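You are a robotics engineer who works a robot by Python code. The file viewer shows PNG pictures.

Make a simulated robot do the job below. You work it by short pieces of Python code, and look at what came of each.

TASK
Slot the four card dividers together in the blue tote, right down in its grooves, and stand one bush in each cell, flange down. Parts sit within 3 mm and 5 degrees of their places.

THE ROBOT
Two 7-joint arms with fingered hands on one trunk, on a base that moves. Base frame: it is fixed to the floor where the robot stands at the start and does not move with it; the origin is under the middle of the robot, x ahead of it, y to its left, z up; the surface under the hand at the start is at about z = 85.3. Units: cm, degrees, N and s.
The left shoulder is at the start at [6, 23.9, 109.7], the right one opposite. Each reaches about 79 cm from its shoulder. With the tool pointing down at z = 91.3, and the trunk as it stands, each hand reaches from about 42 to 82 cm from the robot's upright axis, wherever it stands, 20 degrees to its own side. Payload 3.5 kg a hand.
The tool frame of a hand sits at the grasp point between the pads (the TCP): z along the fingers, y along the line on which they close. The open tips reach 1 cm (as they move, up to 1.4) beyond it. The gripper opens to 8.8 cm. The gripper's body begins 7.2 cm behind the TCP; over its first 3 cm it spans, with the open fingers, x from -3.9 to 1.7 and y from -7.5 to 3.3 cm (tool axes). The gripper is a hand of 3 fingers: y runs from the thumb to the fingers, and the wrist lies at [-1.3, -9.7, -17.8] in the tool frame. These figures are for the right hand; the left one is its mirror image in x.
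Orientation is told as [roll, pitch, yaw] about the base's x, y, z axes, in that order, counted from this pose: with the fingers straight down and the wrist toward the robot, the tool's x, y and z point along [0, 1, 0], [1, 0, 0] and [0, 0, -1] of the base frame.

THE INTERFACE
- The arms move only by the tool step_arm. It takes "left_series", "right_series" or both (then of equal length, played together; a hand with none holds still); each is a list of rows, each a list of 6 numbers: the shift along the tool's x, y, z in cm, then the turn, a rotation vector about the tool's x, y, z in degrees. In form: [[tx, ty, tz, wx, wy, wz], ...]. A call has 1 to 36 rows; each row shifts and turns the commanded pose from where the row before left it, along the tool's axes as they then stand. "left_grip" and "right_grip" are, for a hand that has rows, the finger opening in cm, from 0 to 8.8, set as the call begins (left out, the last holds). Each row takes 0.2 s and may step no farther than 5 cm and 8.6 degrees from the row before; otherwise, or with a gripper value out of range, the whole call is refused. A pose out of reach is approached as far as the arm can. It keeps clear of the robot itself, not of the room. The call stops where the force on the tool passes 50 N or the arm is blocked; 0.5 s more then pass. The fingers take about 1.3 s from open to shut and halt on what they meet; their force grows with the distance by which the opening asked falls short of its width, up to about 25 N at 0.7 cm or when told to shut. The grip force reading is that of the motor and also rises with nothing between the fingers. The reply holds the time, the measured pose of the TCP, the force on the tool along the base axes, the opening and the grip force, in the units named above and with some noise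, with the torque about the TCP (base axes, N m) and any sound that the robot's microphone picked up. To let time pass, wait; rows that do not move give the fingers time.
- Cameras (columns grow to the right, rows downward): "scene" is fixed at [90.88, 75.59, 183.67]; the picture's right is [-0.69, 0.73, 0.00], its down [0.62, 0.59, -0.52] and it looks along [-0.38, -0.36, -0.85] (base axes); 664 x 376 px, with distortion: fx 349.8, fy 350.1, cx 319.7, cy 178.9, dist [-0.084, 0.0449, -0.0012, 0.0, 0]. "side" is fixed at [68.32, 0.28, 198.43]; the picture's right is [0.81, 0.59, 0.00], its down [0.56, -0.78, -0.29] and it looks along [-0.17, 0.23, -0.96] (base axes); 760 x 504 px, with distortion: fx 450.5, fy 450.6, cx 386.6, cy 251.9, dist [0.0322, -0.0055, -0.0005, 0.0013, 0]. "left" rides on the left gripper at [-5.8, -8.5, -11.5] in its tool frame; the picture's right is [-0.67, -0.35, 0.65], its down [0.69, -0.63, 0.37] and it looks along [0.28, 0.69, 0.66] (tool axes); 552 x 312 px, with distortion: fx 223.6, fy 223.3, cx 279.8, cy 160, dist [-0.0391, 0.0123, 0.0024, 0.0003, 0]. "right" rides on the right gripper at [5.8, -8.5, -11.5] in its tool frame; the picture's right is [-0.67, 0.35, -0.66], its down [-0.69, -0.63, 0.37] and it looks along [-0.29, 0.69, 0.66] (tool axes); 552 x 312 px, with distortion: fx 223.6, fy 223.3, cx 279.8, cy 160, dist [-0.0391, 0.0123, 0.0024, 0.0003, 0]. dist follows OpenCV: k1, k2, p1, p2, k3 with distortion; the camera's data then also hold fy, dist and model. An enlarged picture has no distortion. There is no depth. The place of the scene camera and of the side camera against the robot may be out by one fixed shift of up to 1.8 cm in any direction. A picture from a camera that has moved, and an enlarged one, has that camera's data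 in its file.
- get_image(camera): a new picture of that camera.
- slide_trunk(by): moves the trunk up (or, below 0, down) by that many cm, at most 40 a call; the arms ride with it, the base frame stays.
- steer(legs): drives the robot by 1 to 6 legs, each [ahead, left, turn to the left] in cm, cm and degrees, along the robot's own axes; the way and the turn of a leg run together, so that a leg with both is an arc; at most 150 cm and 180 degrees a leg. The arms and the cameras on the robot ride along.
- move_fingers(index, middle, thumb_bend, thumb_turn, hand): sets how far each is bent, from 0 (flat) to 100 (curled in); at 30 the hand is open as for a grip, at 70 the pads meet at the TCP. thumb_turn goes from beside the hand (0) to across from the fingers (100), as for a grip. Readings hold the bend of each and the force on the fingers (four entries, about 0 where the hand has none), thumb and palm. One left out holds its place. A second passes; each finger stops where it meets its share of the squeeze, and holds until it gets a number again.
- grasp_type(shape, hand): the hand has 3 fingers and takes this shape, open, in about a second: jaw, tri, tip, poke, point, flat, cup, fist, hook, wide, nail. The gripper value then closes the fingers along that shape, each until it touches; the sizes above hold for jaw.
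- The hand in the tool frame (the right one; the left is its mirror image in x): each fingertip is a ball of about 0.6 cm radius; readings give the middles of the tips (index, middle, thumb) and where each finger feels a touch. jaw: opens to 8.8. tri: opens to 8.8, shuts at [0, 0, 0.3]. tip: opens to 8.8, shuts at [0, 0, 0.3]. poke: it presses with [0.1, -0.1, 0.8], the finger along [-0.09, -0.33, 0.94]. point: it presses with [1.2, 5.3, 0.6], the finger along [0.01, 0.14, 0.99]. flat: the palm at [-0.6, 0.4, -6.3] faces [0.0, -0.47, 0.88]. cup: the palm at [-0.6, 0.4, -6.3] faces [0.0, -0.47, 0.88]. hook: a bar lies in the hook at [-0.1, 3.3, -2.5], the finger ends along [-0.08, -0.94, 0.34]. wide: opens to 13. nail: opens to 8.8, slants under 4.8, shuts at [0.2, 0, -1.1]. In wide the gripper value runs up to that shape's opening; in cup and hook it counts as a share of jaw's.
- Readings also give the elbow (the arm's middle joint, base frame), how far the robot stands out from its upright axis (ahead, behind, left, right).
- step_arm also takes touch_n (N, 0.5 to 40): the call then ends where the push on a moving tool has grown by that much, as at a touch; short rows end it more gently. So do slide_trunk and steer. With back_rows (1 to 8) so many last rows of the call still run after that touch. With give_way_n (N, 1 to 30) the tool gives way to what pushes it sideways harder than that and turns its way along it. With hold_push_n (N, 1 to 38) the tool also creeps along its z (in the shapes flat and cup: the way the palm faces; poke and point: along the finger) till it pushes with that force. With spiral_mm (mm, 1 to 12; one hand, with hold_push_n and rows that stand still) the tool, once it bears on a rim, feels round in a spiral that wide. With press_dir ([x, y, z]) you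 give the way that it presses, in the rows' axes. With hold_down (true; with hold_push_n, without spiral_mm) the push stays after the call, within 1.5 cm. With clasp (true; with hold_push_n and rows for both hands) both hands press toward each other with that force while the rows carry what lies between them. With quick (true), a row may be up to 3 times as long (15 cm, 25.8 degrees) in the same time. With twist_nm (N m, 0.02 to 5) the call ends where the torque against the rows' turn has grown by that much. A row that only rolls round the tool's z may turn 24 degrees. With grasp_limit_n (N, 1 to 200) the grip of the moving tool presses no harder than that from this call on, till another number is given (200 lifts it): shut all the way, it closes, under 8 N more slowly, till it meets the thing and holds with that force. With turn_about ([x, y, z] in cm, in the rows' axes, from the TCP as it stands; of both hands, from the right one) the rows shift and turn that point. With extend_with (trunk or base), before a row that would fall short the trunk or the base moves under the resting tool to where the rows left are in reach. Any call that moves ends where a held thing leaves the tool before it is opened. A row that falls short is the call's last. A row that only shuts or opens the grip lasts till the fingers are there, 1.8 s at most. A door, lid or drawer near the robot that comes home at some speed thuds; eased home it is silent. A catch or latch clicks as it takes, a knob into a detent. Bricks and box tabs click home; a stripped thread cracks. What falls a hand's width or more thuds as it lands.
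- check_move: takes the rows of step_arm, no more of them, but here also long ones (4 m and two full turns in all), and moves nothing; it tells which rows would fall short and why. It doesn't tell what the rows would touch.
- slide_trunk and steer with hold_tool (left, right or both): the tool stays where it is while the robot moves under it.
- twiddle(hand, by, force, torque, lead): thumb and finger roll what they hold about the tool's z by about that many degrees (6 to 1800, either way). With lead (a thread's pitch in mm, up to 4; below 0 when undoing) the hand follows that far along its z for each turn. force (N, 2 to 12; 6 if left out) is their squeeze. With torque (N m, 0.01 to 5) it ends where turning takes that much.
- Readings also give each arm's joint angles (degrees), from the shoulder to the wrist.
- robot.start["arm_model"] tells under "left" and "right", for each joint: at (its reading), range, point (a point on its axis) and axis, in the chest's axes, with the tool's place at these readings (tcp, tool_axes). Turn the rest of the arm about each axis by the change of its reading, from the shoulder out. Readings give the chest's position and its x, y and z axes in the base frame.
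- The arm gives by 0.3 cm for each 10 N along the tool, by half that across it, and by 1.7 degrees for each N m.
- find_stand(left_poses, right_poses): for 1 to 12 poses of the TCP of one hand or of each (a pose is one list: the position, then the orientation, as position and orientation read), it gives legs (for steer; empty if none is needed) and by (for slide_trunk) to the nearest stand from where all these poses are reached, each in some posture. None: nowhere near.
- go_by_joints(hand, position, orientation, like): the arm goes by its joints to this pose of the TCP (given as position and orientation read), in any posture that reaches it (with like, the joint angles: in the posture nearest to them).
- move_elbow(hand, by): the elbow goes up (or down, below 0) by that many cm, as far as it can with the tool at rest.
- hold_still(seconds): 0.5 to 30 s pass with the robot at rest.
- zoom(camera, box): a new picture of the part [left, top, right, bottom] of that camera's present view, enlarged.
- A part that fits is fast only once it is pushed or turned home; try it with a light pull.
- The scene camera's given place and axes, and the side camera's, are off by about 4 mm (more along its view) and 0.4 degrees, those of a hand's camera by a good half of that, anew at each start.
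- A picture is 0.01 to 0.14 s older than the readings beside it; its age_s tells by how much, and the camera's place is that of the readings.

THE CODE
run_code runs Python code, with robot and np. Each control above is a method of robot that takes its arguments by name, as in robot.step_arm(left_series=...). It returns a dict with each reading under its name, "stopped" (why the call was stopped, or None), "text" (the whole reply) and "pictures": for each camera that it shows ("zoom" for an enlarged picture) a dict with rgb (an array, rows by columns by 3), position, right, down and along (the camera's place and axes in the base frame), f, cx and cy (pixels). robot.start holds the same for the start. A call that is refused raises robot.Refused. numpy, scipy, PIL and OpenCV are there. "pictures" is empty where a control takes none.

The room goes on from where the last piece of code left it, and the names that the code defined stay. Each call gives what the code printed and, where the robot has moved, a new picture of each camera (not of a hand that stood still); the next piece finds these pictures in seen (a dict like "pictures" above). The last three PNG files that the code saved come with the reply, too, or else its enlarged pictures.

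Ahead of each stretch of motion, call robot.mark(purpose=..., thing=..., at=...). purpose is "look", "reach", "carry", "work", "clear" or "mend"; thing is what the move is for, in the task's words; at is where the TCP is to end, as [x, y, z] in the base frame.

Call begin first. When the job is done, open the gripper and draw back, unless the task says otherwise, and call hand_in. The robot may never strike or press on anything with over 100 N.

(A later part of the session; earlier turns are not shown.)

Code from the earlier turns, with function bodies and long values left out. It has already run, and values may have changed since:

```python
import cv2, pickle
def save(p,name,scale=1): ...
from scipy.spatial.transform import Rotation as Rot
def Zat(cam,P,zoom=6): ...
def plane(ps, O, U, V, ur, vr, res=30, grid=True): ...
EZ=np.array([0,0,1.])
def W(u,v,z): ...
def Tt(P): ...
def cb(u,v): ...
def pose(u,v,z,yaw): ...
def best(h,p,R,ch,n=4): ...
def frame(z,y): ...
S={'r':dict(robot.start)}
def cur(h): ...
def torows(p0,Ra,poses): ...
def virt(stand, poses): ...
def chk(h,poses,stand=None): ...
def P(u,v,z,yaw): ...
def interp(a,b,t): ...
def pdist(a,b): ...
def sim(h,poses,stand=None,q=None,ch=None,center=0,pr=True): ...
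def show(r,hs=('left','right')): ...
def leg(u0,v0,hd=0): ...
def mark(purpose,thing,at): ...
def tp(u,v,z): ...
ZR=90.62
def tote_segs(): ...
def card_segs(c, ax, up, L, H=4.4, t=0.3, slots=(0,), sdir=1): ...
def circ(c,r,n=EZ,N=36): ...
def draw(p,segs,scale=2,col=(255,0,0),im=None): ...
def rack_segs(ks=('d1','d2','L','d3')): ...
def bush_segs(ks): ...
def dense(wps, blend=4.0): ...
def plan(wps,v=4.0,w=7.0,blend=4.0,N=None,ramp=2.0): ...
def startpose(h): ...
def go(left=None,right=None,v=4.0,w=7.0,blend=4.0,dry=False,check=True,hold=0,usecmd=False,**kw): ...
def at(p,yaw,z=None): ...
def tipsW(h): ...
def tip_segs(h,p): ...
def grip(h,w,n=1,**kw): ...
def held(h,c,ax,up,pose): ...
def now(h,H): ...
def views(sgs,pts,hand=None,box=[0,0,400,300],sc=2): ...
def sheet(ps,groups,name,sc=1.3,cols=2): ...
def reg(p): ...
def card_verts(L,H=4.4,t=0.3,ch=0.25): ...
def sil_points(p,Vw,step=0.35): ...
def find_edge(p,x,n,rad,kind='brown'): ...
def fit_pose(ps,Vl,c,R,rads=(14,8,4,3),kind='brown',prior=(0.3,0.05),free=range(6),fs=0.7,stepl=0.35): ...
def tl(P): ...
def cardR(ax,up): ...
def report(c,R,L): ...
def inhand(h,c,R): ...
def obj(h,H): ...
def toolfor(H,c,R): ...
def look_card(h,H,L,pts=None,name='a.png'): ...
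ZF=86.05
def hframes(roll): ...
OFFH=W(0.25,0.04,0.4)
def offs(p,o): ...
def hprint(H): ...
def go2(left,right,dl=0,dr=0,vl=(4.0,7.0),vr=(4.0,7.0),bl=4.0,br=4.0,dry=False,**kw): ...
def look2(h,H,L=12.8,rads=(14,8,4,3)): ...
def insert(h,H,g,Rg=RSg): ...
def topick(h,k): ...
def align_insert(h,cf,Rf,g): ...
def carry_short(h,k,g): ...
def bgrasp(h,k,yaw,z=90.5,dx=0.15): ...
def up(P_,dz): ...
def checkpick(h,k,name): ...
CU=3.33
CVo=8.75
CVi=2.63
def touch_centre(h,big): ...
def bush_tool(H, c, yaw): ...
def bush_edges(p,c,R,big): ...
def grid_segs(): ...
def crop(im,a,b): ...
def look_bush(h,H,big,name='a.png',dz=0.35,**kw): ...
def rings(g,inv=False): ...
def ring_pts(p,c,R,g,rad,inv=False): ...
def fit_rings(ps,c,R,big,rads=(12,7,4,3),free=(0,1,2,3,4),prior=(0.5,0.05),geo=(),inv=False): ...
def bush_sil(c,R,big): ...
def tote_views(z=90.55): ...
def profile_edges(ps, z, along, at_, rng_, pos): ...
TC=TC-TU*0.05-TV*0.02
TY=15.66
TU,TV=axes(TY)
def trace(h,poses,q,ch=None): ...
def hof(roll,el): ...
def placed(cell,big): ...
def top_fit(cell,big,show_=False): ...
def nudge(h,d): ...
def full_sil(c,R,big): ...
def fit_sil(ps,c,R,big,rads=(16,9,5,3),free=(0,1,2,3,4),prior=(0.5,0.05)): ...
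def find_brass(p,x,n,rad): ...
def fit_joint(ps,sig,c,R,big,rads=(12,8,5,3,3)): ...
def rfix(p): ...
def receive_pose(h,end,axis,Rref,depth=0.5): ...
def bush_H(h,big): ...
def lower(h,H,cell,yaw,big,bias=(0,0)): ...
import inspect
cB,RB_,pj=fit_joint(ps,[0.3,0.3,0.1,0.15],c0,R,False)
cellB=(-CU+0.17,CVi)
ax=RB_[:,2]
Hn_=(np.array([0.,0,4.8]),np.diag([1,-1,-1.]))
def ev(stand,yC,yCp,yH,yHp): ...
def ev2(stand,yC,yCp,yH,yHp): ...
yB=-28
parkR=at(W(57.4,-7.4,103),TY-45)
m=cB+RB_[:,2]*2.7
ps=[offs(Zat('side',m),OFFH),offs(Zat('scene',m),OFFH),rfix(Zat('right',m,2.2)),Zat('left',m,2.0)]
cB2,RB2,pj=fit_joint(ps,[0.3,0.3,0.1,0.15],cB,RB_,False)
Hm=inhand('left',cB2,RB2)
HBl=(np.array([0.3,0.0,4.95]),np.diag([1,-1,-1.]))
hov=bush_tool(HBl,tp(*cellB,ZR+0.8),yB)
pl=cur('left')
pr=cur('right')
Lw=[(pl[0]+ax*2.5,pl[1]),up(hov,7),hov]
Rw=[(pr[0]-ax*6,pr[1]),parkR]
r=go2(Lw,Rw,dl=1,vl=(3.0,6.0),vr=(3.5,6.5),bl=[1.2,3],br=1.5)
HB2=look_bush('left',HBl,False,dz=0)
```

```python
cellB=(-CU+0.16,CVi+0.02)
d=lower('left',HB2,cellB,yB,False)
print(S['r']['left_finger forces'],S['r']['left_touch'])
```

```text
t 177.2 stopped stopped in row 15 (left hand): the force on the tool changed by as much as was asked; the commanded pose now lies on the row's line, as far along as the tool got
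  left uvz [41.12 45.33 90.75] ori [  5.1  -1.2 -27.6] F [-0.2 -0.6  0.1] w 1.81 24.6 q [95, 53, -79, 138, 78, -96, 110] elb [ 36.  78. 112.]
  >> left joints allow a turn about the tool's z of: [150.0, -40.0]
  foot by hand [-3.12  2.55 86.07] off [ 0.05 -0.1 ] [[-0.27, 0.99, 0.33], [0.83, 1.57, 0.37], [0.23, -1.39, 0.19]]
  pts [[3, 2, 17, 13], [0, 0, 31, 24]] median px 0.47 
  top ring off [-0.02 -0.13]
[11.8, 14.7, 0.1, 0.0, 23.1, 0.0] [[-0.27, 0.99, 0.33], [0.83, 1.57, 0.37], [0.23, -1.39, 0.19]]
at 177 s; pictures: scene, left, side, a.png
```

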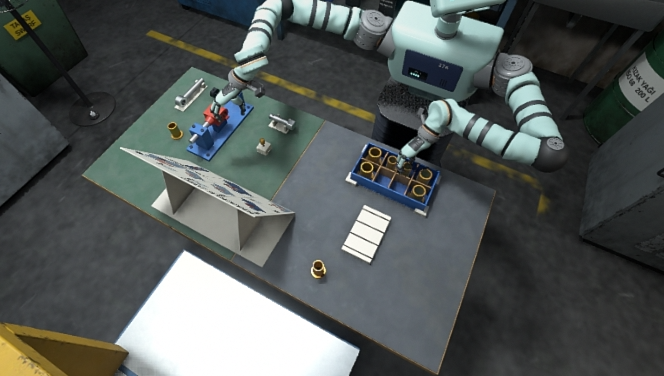

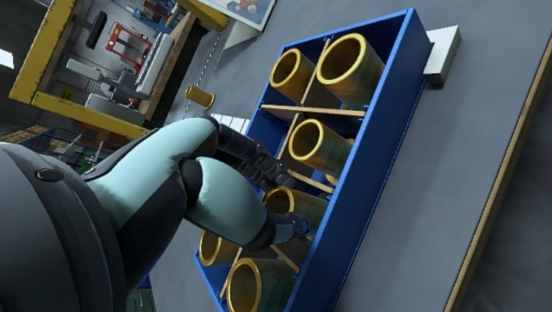

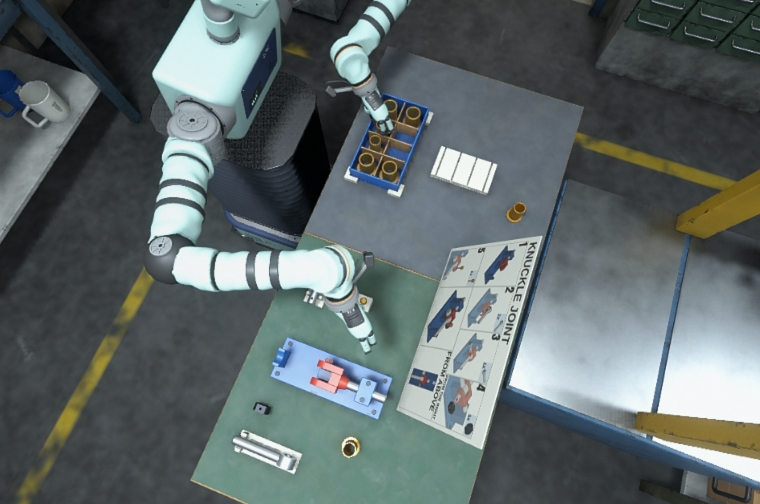

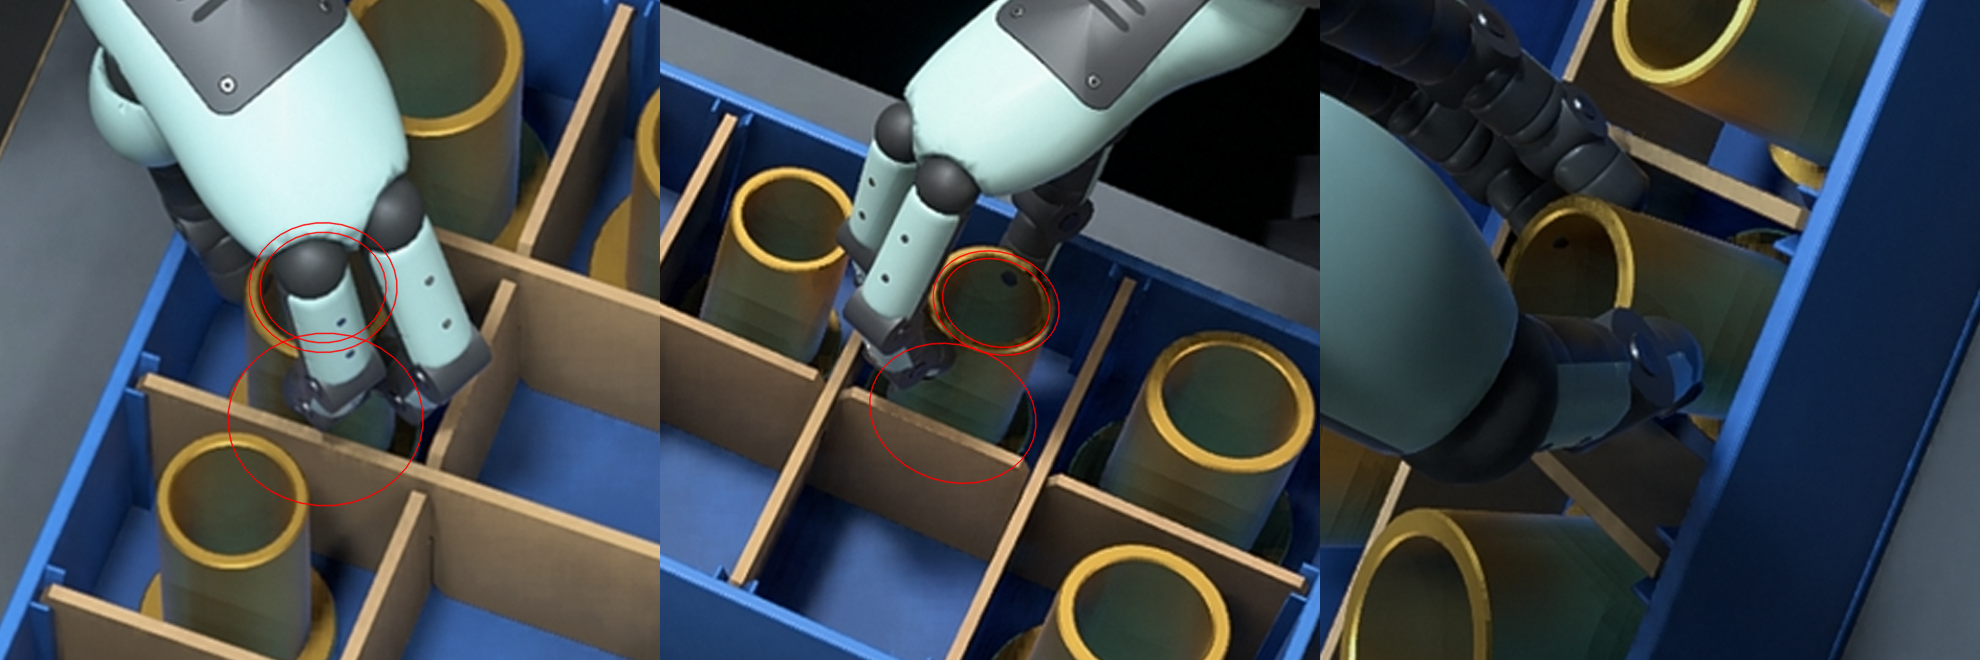

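```python
r=S['r'];print(r['left_bend'],r['left_fingertips'],r['right_bend'],r['right_fingertips'],r['right_grip_width'])
p,R=cur('left')
for t in r['left_fingertips']:print(tl(p+R@np.array(t)).round(2))
for t in [(-0.5,2.25,0.3),(0.9,2.25,0.3),(0,-2.3,0.3)]:print(' open',tl(p+R@np.array(t)).round(2))
# divider top height from two views
ps=[reg(Zat(cam,tp(0,-2,90))) for cam in('side','scene')]
ims=[plane(p_,tp(0,0,90.3),-TV,TU,(-9,5),(-7.5,7.5),res=50,grid=True) for p_ in ps]
save(np.hstack(ims),'a.png')
```

```text
[66.0, 59.0, 60.0, 100.0] [[-0.61, 1.23, 0.3], [0.91, 1.79, 0.35], [0.2, -1.79, 0.23]] [44.0, 44.0, 46.0, 99.0] [[0.51, 3.49, 0.38], [-0.92, 3.45, 0.24], [0.05, -3.42, 0.19]] 5.55
[-2.83  0.57 90.42]
[-1.63  1.65 90.52]
[-5.13  2.69 90.5 ]
 open [-1.88  0.19 90.45]
 open [-1.23  1.42 90.58]
 open [-5.67  2.75 90.4 ]
at 177 s; pictures: a.png
```

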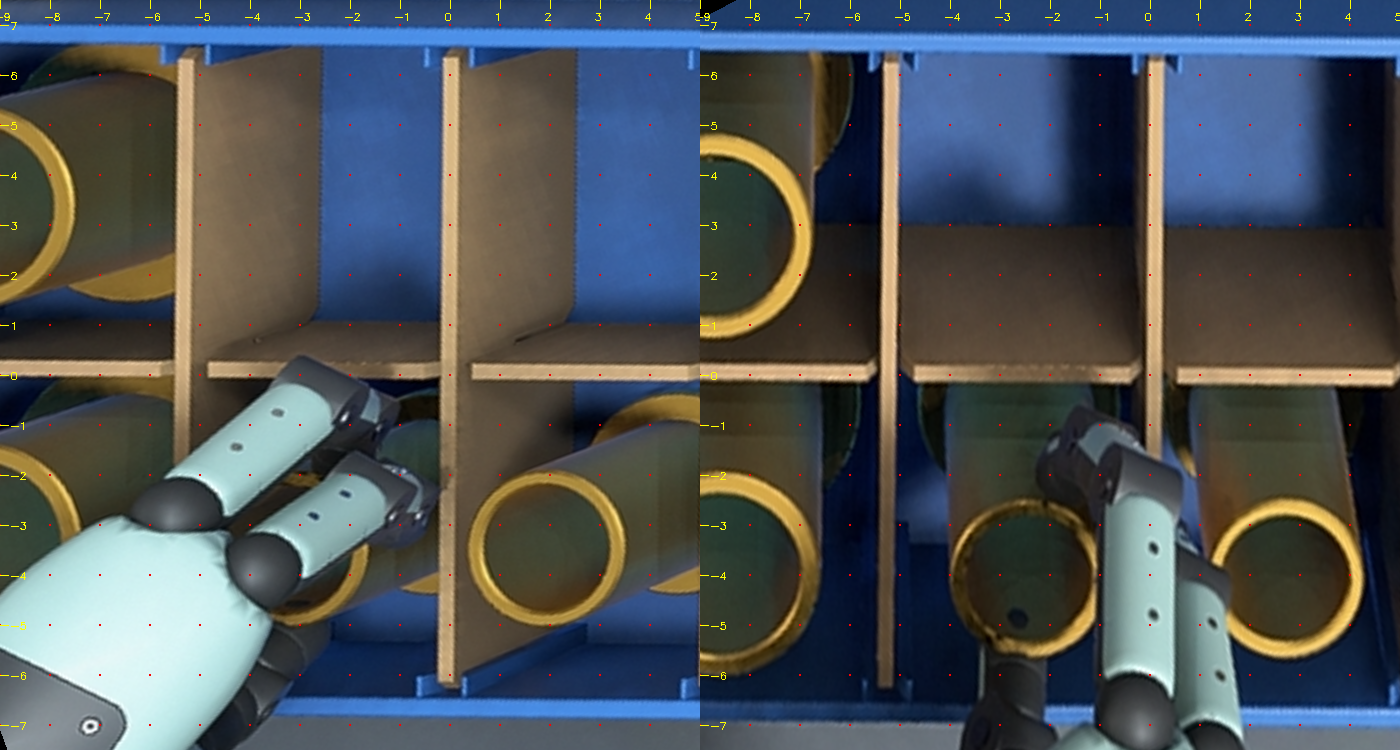

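```python
p,R=cur('left')
mark('clear','bush in the near-left inner cell',p+EZ*6)
r=robot.move_fingers(index=61,middle=54.5,thumb_bend=55.5,hand='left');show(r,['left'])
print(r['left_bend'],r['left_fingertips'],r['left_finger forces'],r.get('left_touch'))
top_fit(cellB,False)
```

```text
t 178.5 stopped None
  left uvz [40.96 45.38 90.85] ori [  5.2  -1.3 -27.7] F [-0.1 -1.  -0.4] w 1.9 0.5 q [95, 53, -79, 138, 78, -96, 110] elb [ 36.  78. 112.]
[64.0, 54.0, 57.0, 100.0] [[-0.61, 1.23, 0.3], [0.91, 2.27, 0.41], [0.36, -2.09, 0.21]] [0.6, 0.0, 0.0, 0.1, 0.2, 0.1] [[-0.18, 0.88, 0.35], None, None]
  pts [[6, 2, 15, 11], [0, 0, 29, 28]] median px 0.46 
  top ring off [-0.04  0.1 ]
at 179 s; pictures: scene, left, side, 514_zoom.png, 515_zoom.png
```

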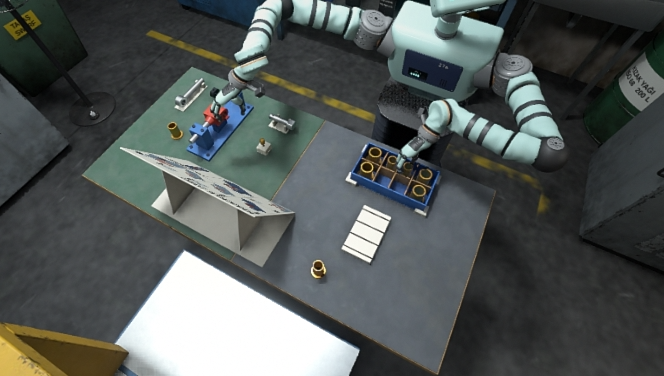

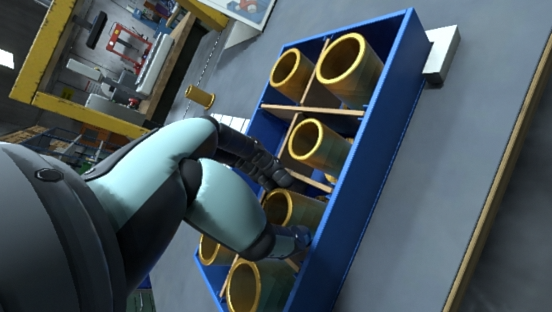

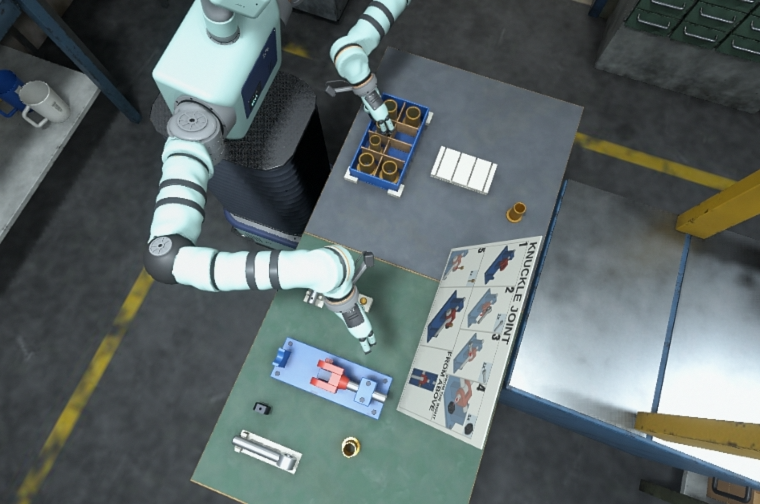

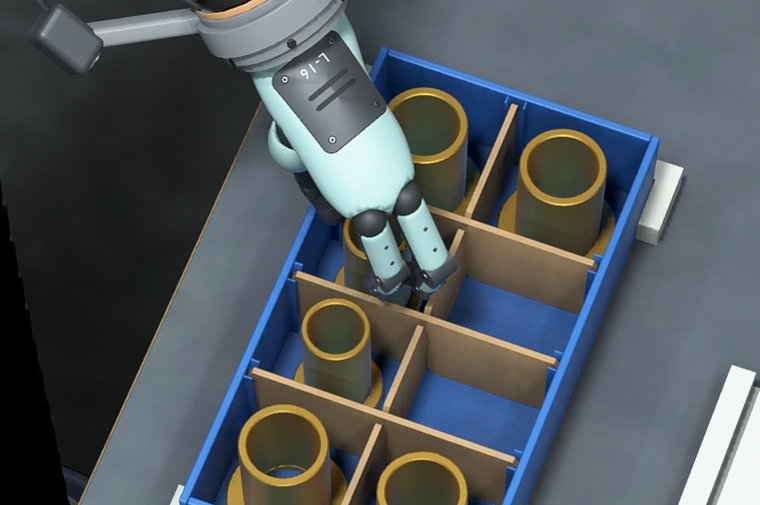

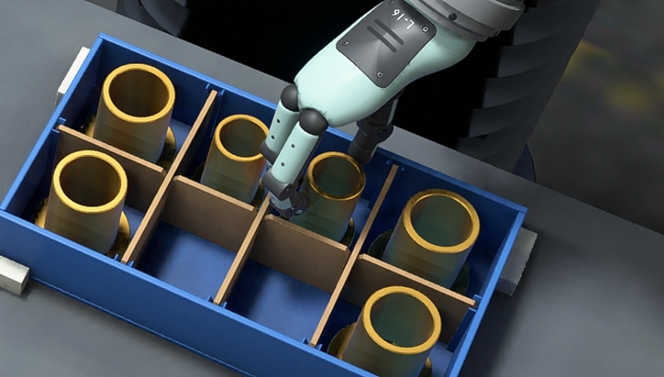

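```python
ST=(6,16,0)
bx,by,bh=S['r']['robot x, y, heading']
gC=bgrasp('left','C',-5,90.45);gH=bgrasp('right','H',-45,90.45)
preL=virt(ST,[up(gC,6)])[0];preR=virt(ST,[up(gH,12)])[0]
print(Tt(preL[0]),Tt(preR[0]),Tt(cur('right')[0]))
pl=cur('left')
Lw=[up(pl,1.5),up(pl,8),preL]
print(trace('left',Lw,S['r']['left_joint angles']))
go(left=Lw,blend=[0.3,4],dry=True)
fC=bush_tool(Hn_,tp(CU,CVi,ZF-0.3),-32);fH=bush_tool(Hn_,tp(CU,-CVi,ZF-0.3),20)
seqL=[up(pl,8),preL]+virt(ST,[gC,up(gC,8),up(fC,9),fC])
print(chk('left',seqL));print(trace('left',seqL,S['r']['left_joint angles']))
seqR=virt(ST,[gH,up(gH,14),up(fH,12),fH])
print(chk('right',seqR));print(trace('right',seqR,S['r']['right_joint angles']))
print(leg(*ST))
```

```text
[76.5640801 61.0056704 96.45     ] [ 57.57089204  -6.92504331 102.45      ] [ 57.27936573  -7.52092162 102.62      ]
([array([ 96.67597483,  54.34110816, -77.45692613, 137.95949636,  80.59976858, -95.68595719, 109.49786155]), array([105.72835502,  57.94143409, -72.25597885, 136.87851747,  94.43018453, -95.69991811, 106.28404406]), array([ 97.53865479,  36.13905769, -64.09410012,  34.96654648,  93.39050874, -70.37044705,  35.8110242 ])], 112, np.float64(0.0), 6, 22)
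CHECK 14 rows: every row is in reach
every row is in reach
([array([105.69200933,  57.93356359, -72.21717803, 136.87950522,  94.44020798, -95.73823358, 106.28731425]), array([ 97.52691392,  36.13318162, -64.0480424 ,  34.96602322,  93.35641605, -70.38679424,  35.81190815]), array([ 92.37322357,  34.66208761, -65.54629475,  35.18624967,  89.93970563, -63.30744302,  34.92419804]), array([ 99.52210231,  35.93819913, -63.43572195,  33.3969421 ,  94.58618041, -72.61273676,  35.3027244 ]), array([ 70.85680124, 115.48131209, -54.78325733, 131.57747118, 118.64456444, -51.00165702,  21.21256964]), array([ 61.69026826, 109.85289797, -62.70413204, 133.36067994,  93.82359784, -37.25442235,  27.21128454])], 109, np.float64(0.0), 6, 22)
right hand would fall short: row 3, 4 (row 3: the arm would meet the other arm; short by 7.4 cm and 6.0 degrees; no clear posture reaches the last pose from here; it does with the base -7.1 cm ahead and 7.1 to the left and the trunk moved by -15.0; it does with the tool turned by [18.0, -24.0, 0.0] degrees about the base axes; with extend_with the robot looks for a place from which the rows are in reach)
([array([  84.14052385,   88.6838742 ,  -81.29606723,   94.65081001, -140.43219462,   77.58588501, -120.55242275]), array([ 100.77792426,   91.40934775,  -78.73931373,   90.37136785, -137.41209218,   95.94551763, -141.03653916]), array([ 124.01089542,    1.34138336,  -71.48239838,   72.11988562, -141.18090788,   99.7205188 , -131.5158605 ]), array([ 111.56619992,   -3.09042569,  -80.02265852,   74.62128637, -150.02862226,   92.47613344, -121.29161561])], 112, np.float64(0.0), 14, 9)
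[5.993625238345073, -24.5160961865107, -0.40000000000000036]
at 179 s; pictures: scene, side
```

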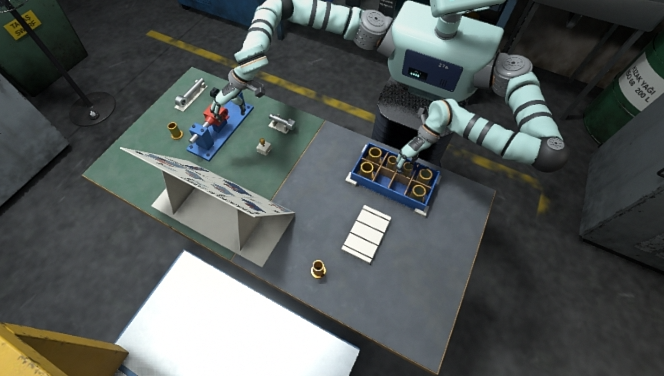

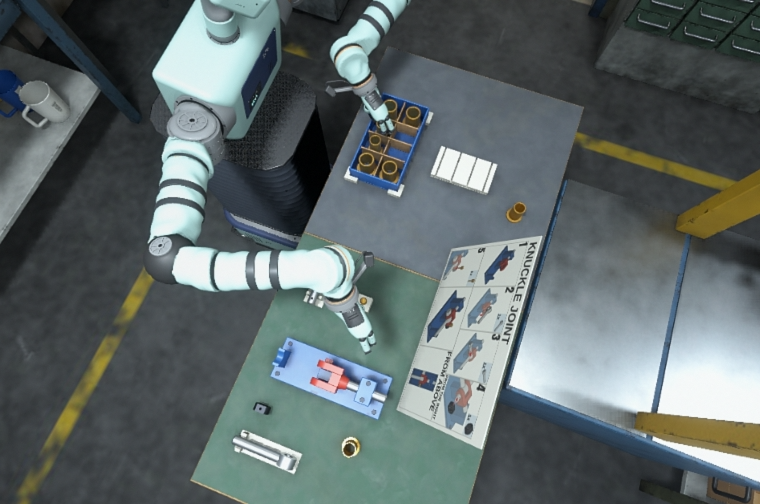

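```python
pl=cur('left')
mark('reach','bush (far side of the table)',preL[0])
ser=plan([pl,up(pl,1.5)],0.75,5,0.1)+plan([up(pl,1.5),up(pl,8),preL],3.5,6,4)
rows=torows(*pl,ser);t=robot.check_move(left_series=rows)['text'];print(t.split('\n')[0])
r=robot.step_arm(left_series=rows);show(r,['left'])
for cell,big in[((-CU,CVo),True),((CU,CVo),True),((-CU,CVi),False),((-CU,-CVi),False),((CU,-CVo),True),((-CU,-CVo),True)]:
    placed(cell,big)
print(chk('right',seqR))
A_,B_=tote_views()
def toteplot(name='a.png',res=34):
    A_,B_=tote_views();ims=[]
    for ps in(A_,B_):
        im=plane(ps,tp(0,0,ZR),-TV,TU,(-14,14),(-8.5,8.5),res=res,grid=False)
        f=lambda P:(int(round((-tl(P)[1]+14)*res)),int(round((8.5-tl(P)[0])*res)))
        for a,b in tote_segs(): cv2.line(im,f(a),f(b),(255,255,0),1)
        ims.append(im)
    save(np.hstack(ims),name)
toteplot()
```

```text
every row is in reach
t 183.6 stopped None
  left uvz [76.86 61.03 96.22] ori [ 0.1  0.  -4.2] F [ 0.4 -0.4  0.2] w 2.39 0.0 q [97, 36, -63, 36, 92, -71, 37] elb [ 39.  70. 111.]
  >> left joints allow a turn about the tool's z of: [10.0, -30.0]
  pts [[7, 6, 60, 56], [1, 3, 60, 44]] median px 0.57 
  placed [-3.08  8.61 86.07] off [ 0.25 -0.14]
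  pts [[7, 3, 60, 60], [1, 0, 60, 40]] median px 0.47 
  placed [ 3.59  8.77 86.06] off [0.26 0.02]
  pts [[12, 3, 60, 60], [0, 0, 60, 57]] median px 0.41 
  placed [-3.19  2.74 86.08] off [0.14 0.11]
  pts [[11, 2, 60, 60], [1, 0, 60, 60]] median px 0.34 
  placed [-3.17 -2.56 86.09] off [0.16 0.07]
  pts [[19, 7, 60, 49], [5, 0, 60, 60]] median px 0.36 
  placed [ 3.21 -8.76 86.03] off [-0.12 -0.01]
  pts [[7, 8, 60, 49], [4, 2, 60, 60]] median px 0.3 
  placed [-3.32 -8.72 86.04] off [0.01 0.03]
right hand would fall short: row 3, 4 (row 3: the arm would meet the other arm; short by 5.3 cm and 4.0 degrees; the last pose is in reach with the trunk moved by 5.0 cm; with extend_with the robot looks for a place from which the rows are in reach)
at 184 s; pictures: scene, left, side, a.png
```

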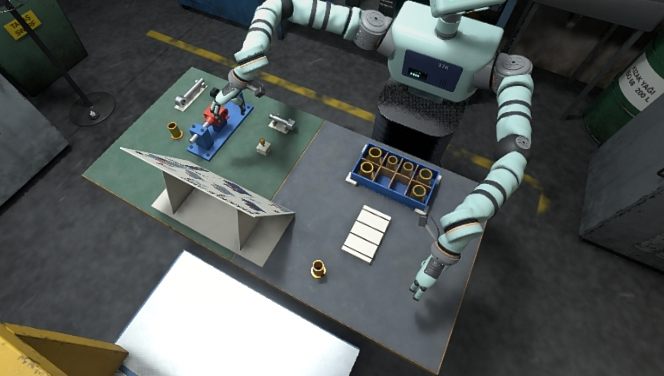

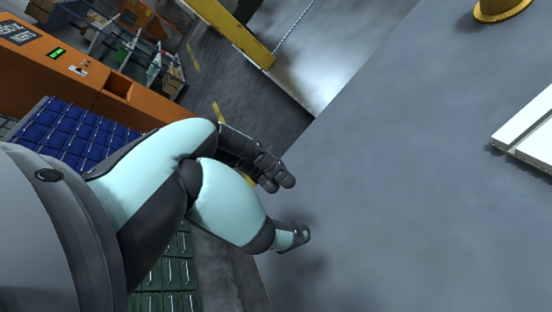

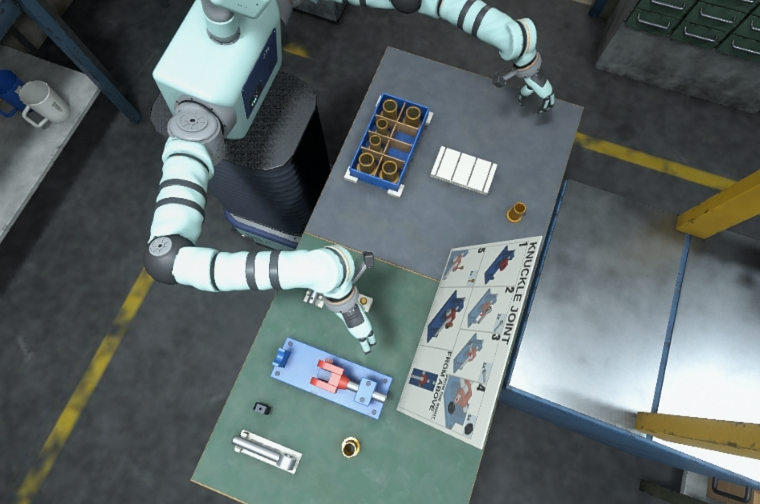

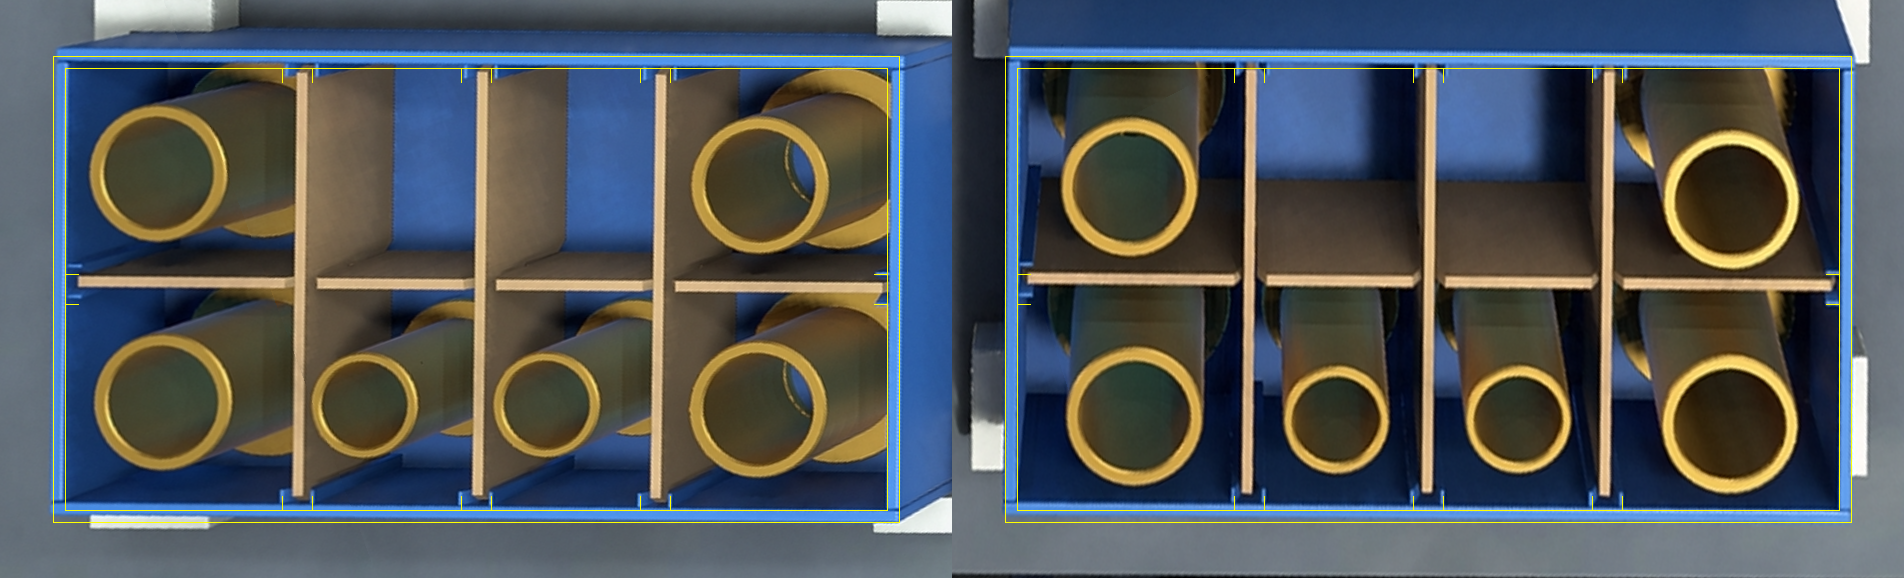

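```python
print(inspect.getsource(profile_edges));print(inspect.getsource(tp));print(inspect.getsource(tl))
A_,B_=tote_views()
import matplotlib
matplotlib.use('Agg');import matplotlib.pyplot as plt
```

```text
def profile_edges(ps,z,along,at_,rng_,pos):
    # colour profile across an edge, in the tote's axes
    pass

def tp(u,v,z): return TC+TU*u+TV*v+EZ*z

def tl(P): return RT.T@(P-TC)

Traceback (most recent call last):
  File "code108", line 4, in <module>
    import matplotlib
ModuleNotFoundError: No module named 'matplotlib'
at 184 s; pictures: 546_zoom.png, 547_zoom.png, 548_zoom.png
```

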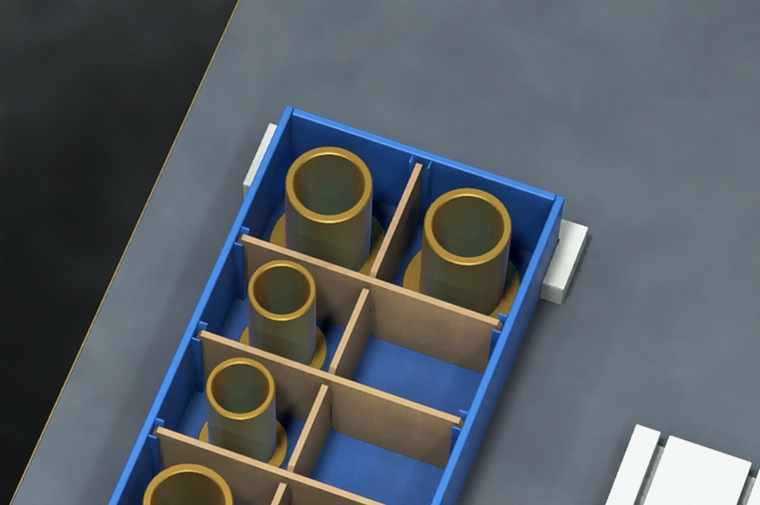

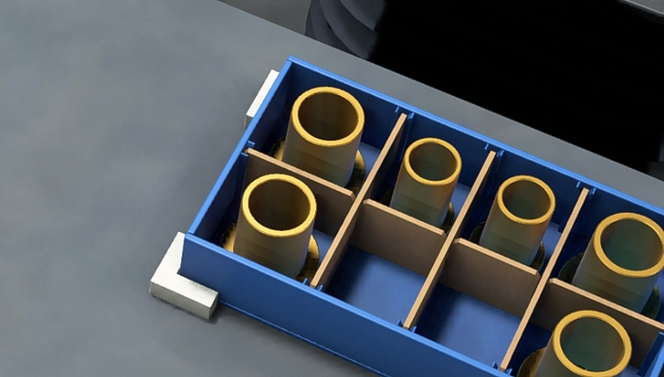

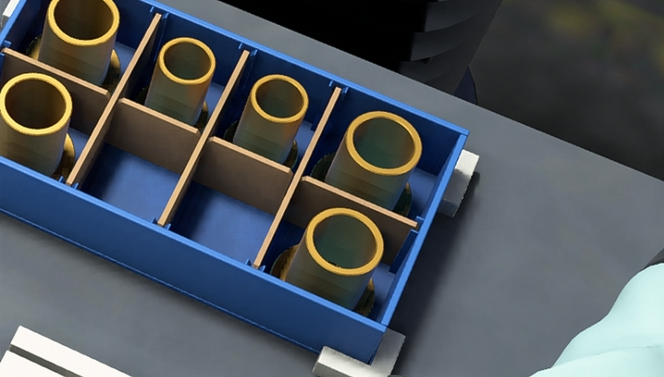

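```python
parkL=at(W(46,66,104),TY-20)
waitR=at(W(52,12,104),TY-10)
SL=virt(ST,[gC,up(gC,8),up(fC,9),fC,up(fC,8),parkL,parkL,parkL])
SR=virt(ST,[gH,up(gH,14),waitR,waitR,waitR,waitR,up(fH,9),fH])
t=robot.check_move(left_series=torows(*cur('left'),SL),right_series=torows(*cur('right'),SR))['text'];print(t)
print(trace('left',SL,S['r']['left_joint angles']));print(trace('right',SR,S['r']['right_joint angles']))
```

```text
every row is in reach
left fingertips at the last pose, as now bent (base frame): [[15.5, 97.6, 103.6], [16.3, 98.9, 103.6], [11.7, 98.7, 103.7]]
right fingertips at the last pose, as now bent (base frame): [[25.2, 77.1, 90.2], [25.9, 75.9, 90.2], [19.8, 72.5, 90.3]]
([array([ 92.12904802,  34.9048977 , -64.65599923,  36.0405909 ,  89.08613852, -63.90222137,  35.60539805]), array([ 99.30292356,  36.14236935, -62.53718764,  34.18095098,  93.81300134, -73.19009142,  35.93509375]), array([ 69.50855392, 115.72167045, -53.18803211, 131.72093409, 118.91284491, -50.93982463,  21.2983442 ]), array([ 60.3716196 , 110.02515495, -61.09865128, 133.5882561 ,  93.93587648, -37.37279717,  27.45674959]), array([ 68.63686372, 115.38809551, -54.27178273, 132.21708498, 116.54262694, -49.10388477,  21.42166473]), array([ 73.8606454 , 131.20409439, -69.0075093 , 106.48900946, 150.83136989, -59.4878771 , -15.84506648]), array([ 73.8606454 , 131.20409439, -69.0075093 , 106.48900946, 150.83136989, -59.4878771 , -15.84506648]), array([ 73.8606454 , 131.20409439, -69.0075093 , 106.48900946, 150.83136989, -59.4878771 , -15.84506648])], 109, np.float64(0.0), 10, 22)
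([array([  84.17140575,   88.94448585,  -81.22872703,   94.81447023, -140.34093488,   77.58683115, -120.65641054]), array([ 100.81131194,   91.62011588,  -78.61662935,   90.45491823, -137.38205222,   96.03602923, -141.21477001]), array([ 117.35575157,   48.75499348,  -74.91477154,  118.84109925, -143.48761881,  118.42211884, -115.95423746]), array([ 117.35575157,   48.75499348,  -74.91477154,  118.84109925, -143.48761881,  118.42211884, -115.95423746]), array([ 117.35575157,   48.75499348,  -74.91477154,  118.84109925, -143.48761881,  118.42211884, -115.95423746]), array([ 117.35575157,   48.75499348,  -74.91477154,  118.84109925, -143.48761881,  118.42211884, -115.95423746]), array([ 120.5348758 ,    0.50414319,  -72.81786039,   74.08484463, -144.33380536,   98.93169855, -129.02907372]), array([ 111.14873027,   -2.98607401,  -79.41536587,   75.04917933, -150.96132844,   93.34903359, -121.77339637])], 112, np.float64(0.0), 13, 9)
at 184 s; pictures: scene, side
```

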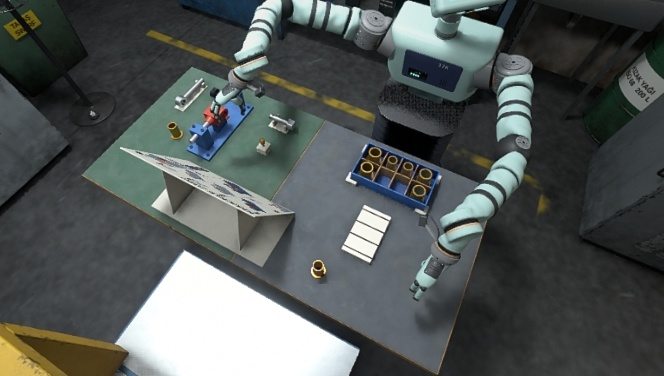

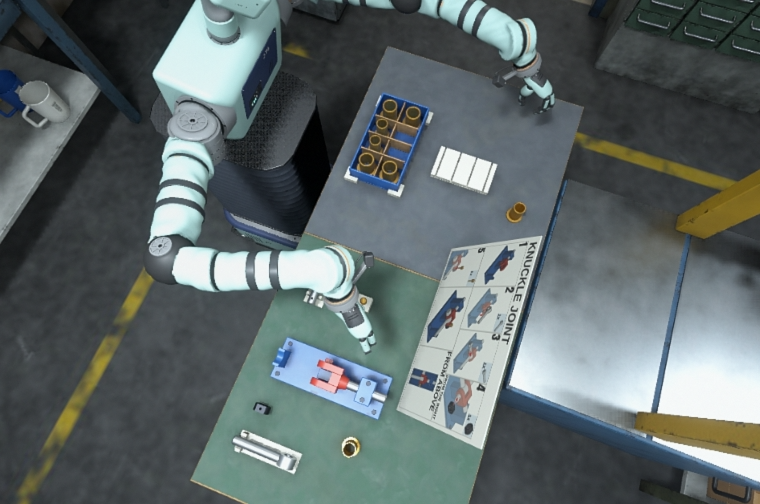

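```python
def prof(ps,axis,centre,span,z=ZR,half=0.7):
    # profile across a wall: axis 'u' or 'v'
    if axis=='u': im=plane(ps,tp(0,0,z),TU,TV,(centre-half,centre+half),span,res=100,grid=False)
    else: im=plane(ps,tp(0,0,z),TV,TU,(centre-half,centre+half),span,res=100,grid=False)
    pr_=np.median(im.astype(float),axis=0);return centre-half+np.arange(len(pr_))/100,pr_
def rim_edges(ps,axis,centre,span):
    x,pf=prof(ps,axis,centre,span);b=pf[:,2]-0.5*pf[:,0]
    from scipy.ndimage import gaussian_filter1d as g1
    d=g1(b,2.5,order=1);i=np.argmax(d);j=np.argmin(d);return round(x[i],2),round(x[j],2),round(d[i],1),round(-d[j],1)
def rim_report():
    A_,B_=tote_views()
    for nm,ps in(('side',A_),('scene',B_)):
        print(nm)
        for c in(-6.6,6.75):
            print('  u',c,[rim_edges(ps,'u',c,s) for s in((6.2,11),(1,4.4),(-4.4,-1),(-11,-6.2))])
        for c in(-12.27,12.27):
            print('  v',c,[rim_edges(ps,'v',c,s) for s in((1.2,5.8),(-5.8,-1.2))])
    return A_,B_
np.set_printoptions(legacy='1.25')
A_,B_=rim_report()
save(np.vstack([plane(ps,tp(0,0,ZR),-TV,TU,(-13.5,13.5),(-8,8),res=60,grid=True) for ps in(A_,)]),'a.png')
save(np.vstack([plane(ps,tp(0,0,ZR),-TV,TU,(-13.5,13.5),(-8,8),res=60,grid=True) for ps in(B_,)]),'b.png')
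```

```text
side
  u -6.6 [(-7.02, -6.31, 6.3, 8.5), (-6.72, -6.36, 10.2, 9.4), (-6.77, -6.41, 10.2, 9.8), (-6.82, -6.46, 10.1, 10.1)]
  u 6.75 [(6.7, 7.06, 9.4, 7.8), (6.65, 7.01, 10.3, 8.2), (6.6, 6.96, 9.9, 8.0), (6.54, 6.91, 9.4, 8.3)]
  v -12.27 [(-12.55, -12.18, 4.1, 12.5), (-12.47, -12.12, 4.6, 11.1)]
  v 12.27 [(12.05, 12.4, 6.9, 7.9), (12.14, 12.48, 7.0, 7.9)]
scene
  u -6.6 [(-6.64, -6.3, 5.8, 7.8), (-6.7, -6.35, 6.3, 7.8), (-6.77, -6.41, 6.5, 7.9), (-6.82, -6.48, 6.1, 8.6)]
  u 6.75 [(6.72, 7.09, 11.7, 6.4), (6.68, 7.03, 5.1, 6.4), (6.62, 6.97, 5.4, 6.3), (6.54, 6.91, 11.0, 6.4)]
  v -12.27 [(-12.52, -12.16, 8.1, 11.2), (-12.9, -12.1, 6.5, 10.8)]
  v 12.27 [(12.03, 12.39, 6.7, 12.4), (12.11, 12.45, 6.9, 9.9)]
at 184 s; pictures: a.png, b.png
```

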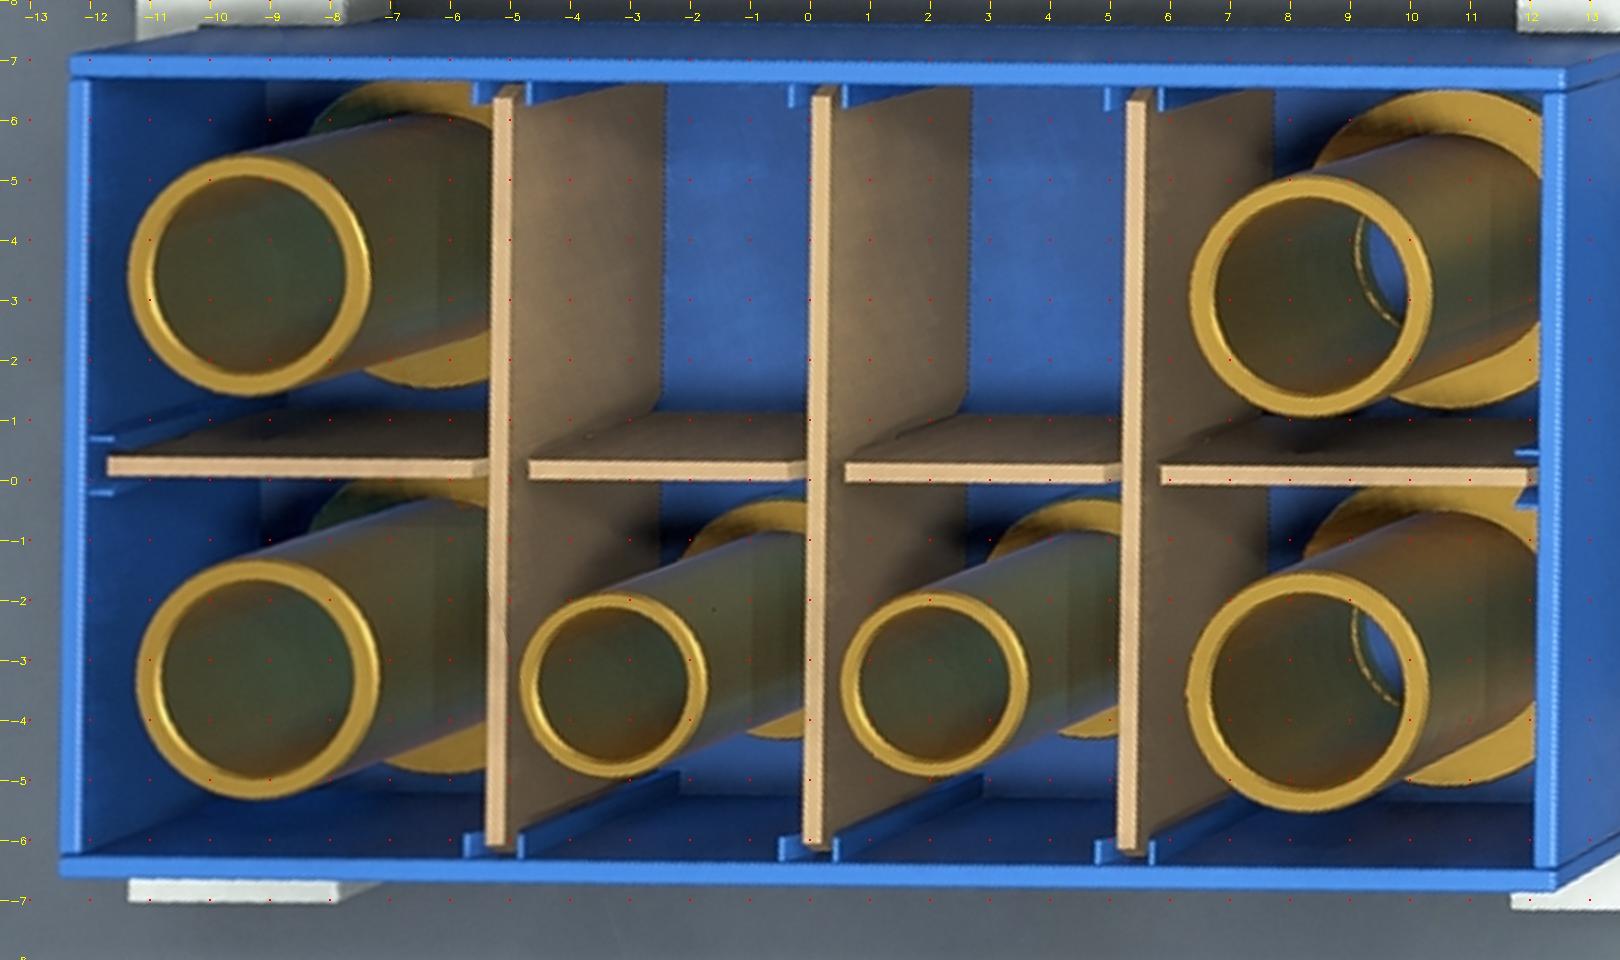

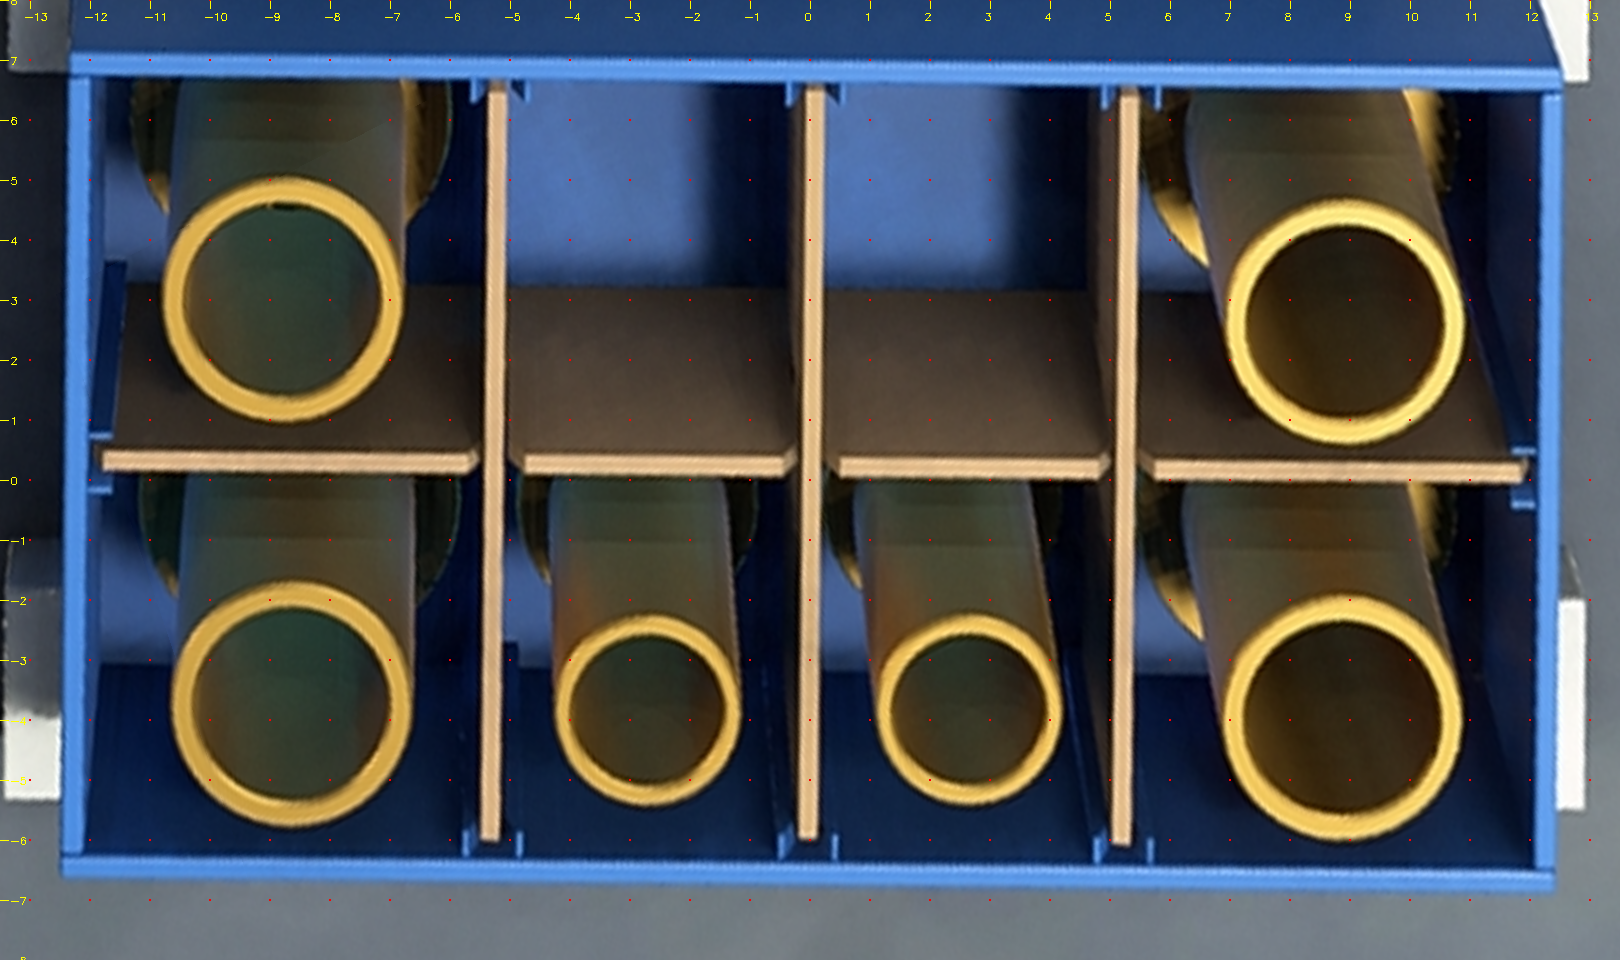

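```python
TC=TC+TU*0.125-TV*0.03;TY-=0.55
RT=Rot.from_euler('z',TY,degrees=True).as_matrix();TU=RT[:,0].copy();TV=RT[:,1].copy()
rim_report()
mark('reach','the last two bushes',up(gC,6)[0])
r=robot.steer(legs=[leg(*ST)]);show(r)
print(r['robot x, y, heading'],Tt(np.r_[r['robot x, y, heading'][:2],0]))
checkpick('left','C','a.png');checkpick('right','H','b.png')
```

```text
side
  u -6.6 [(-7.23, -6.51, 6.2, 8.7), (-6.86, -6.5, 9.8, 9.2), (-6.87, -6.5, 9.9, 9.5), (-6.86, -6.5, 10.0, 9.9)]
  u 6.75 [(6.5, 6.86, 9.6, 7.7), (6.5, 6.87, 9.6, 8.0), (6.51, 6.87, 7.2, 7.6), (6.51, 6.87, 9.6, 8.0)]
  v -12.27 [(-12.48, -12.11, 4.2, 12.8), (-12.47, -12.11, 4.5, 11.6)]
  v 12.27 [(12.12, 12.47, 6.7, 7.9), (12.14, 12.49, 6.6, 7.8)]
scene
  u -6.6 [(-6.85, -6.51, 6.1, 7.9), (-6.86, -6.51, 6.5, 7.9), (-6.86, -6.51, 6.5, 8.1), (-6.86, -6.51, 6.0, 8.6)]
  u 6.75 [(6.51, 6.88, 11.5, 6.4), (6.53, 6.88, 5.2, 6.3), (6.53, 6.87, 5.6, 6.4), (6.5, 6.87, 11.0, 6.3)]
  v -12.27 [(-12.45, -12.1, 8.0, 11.0), (-12.9, -12.1, 6.6, 10.6)]
  v 12.27 [(12.09, 12.46, 7.3, 12.1), (12.1, 12.44, 7.2, 9.6)]
t 185.9 stopped None
  left uvz [82.95 35.61 96.28] ori [ 0.   0.  -4.7] F [-0.3 -0.7  0.4] w 2.39 0.0 q [97, 36, -63, 36, 92, -71, 37] elb [ 45.  45. 111.]
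  right uvz [ 62.74 -32.65 102.55] ori [  0.2   0.2 -45.5] F [-0.4 -0.3 -1. ] w 5.55 0.1 q [98, 93, -78, 92, -137, 93, -139] elb [ 27. -34. 119.]
[1.71, 17.05, 15.2] [ 6.17633494 15.98372568  0.        ]
at 186 s; pictures: scene, right, left, side, a.png, b.png
```

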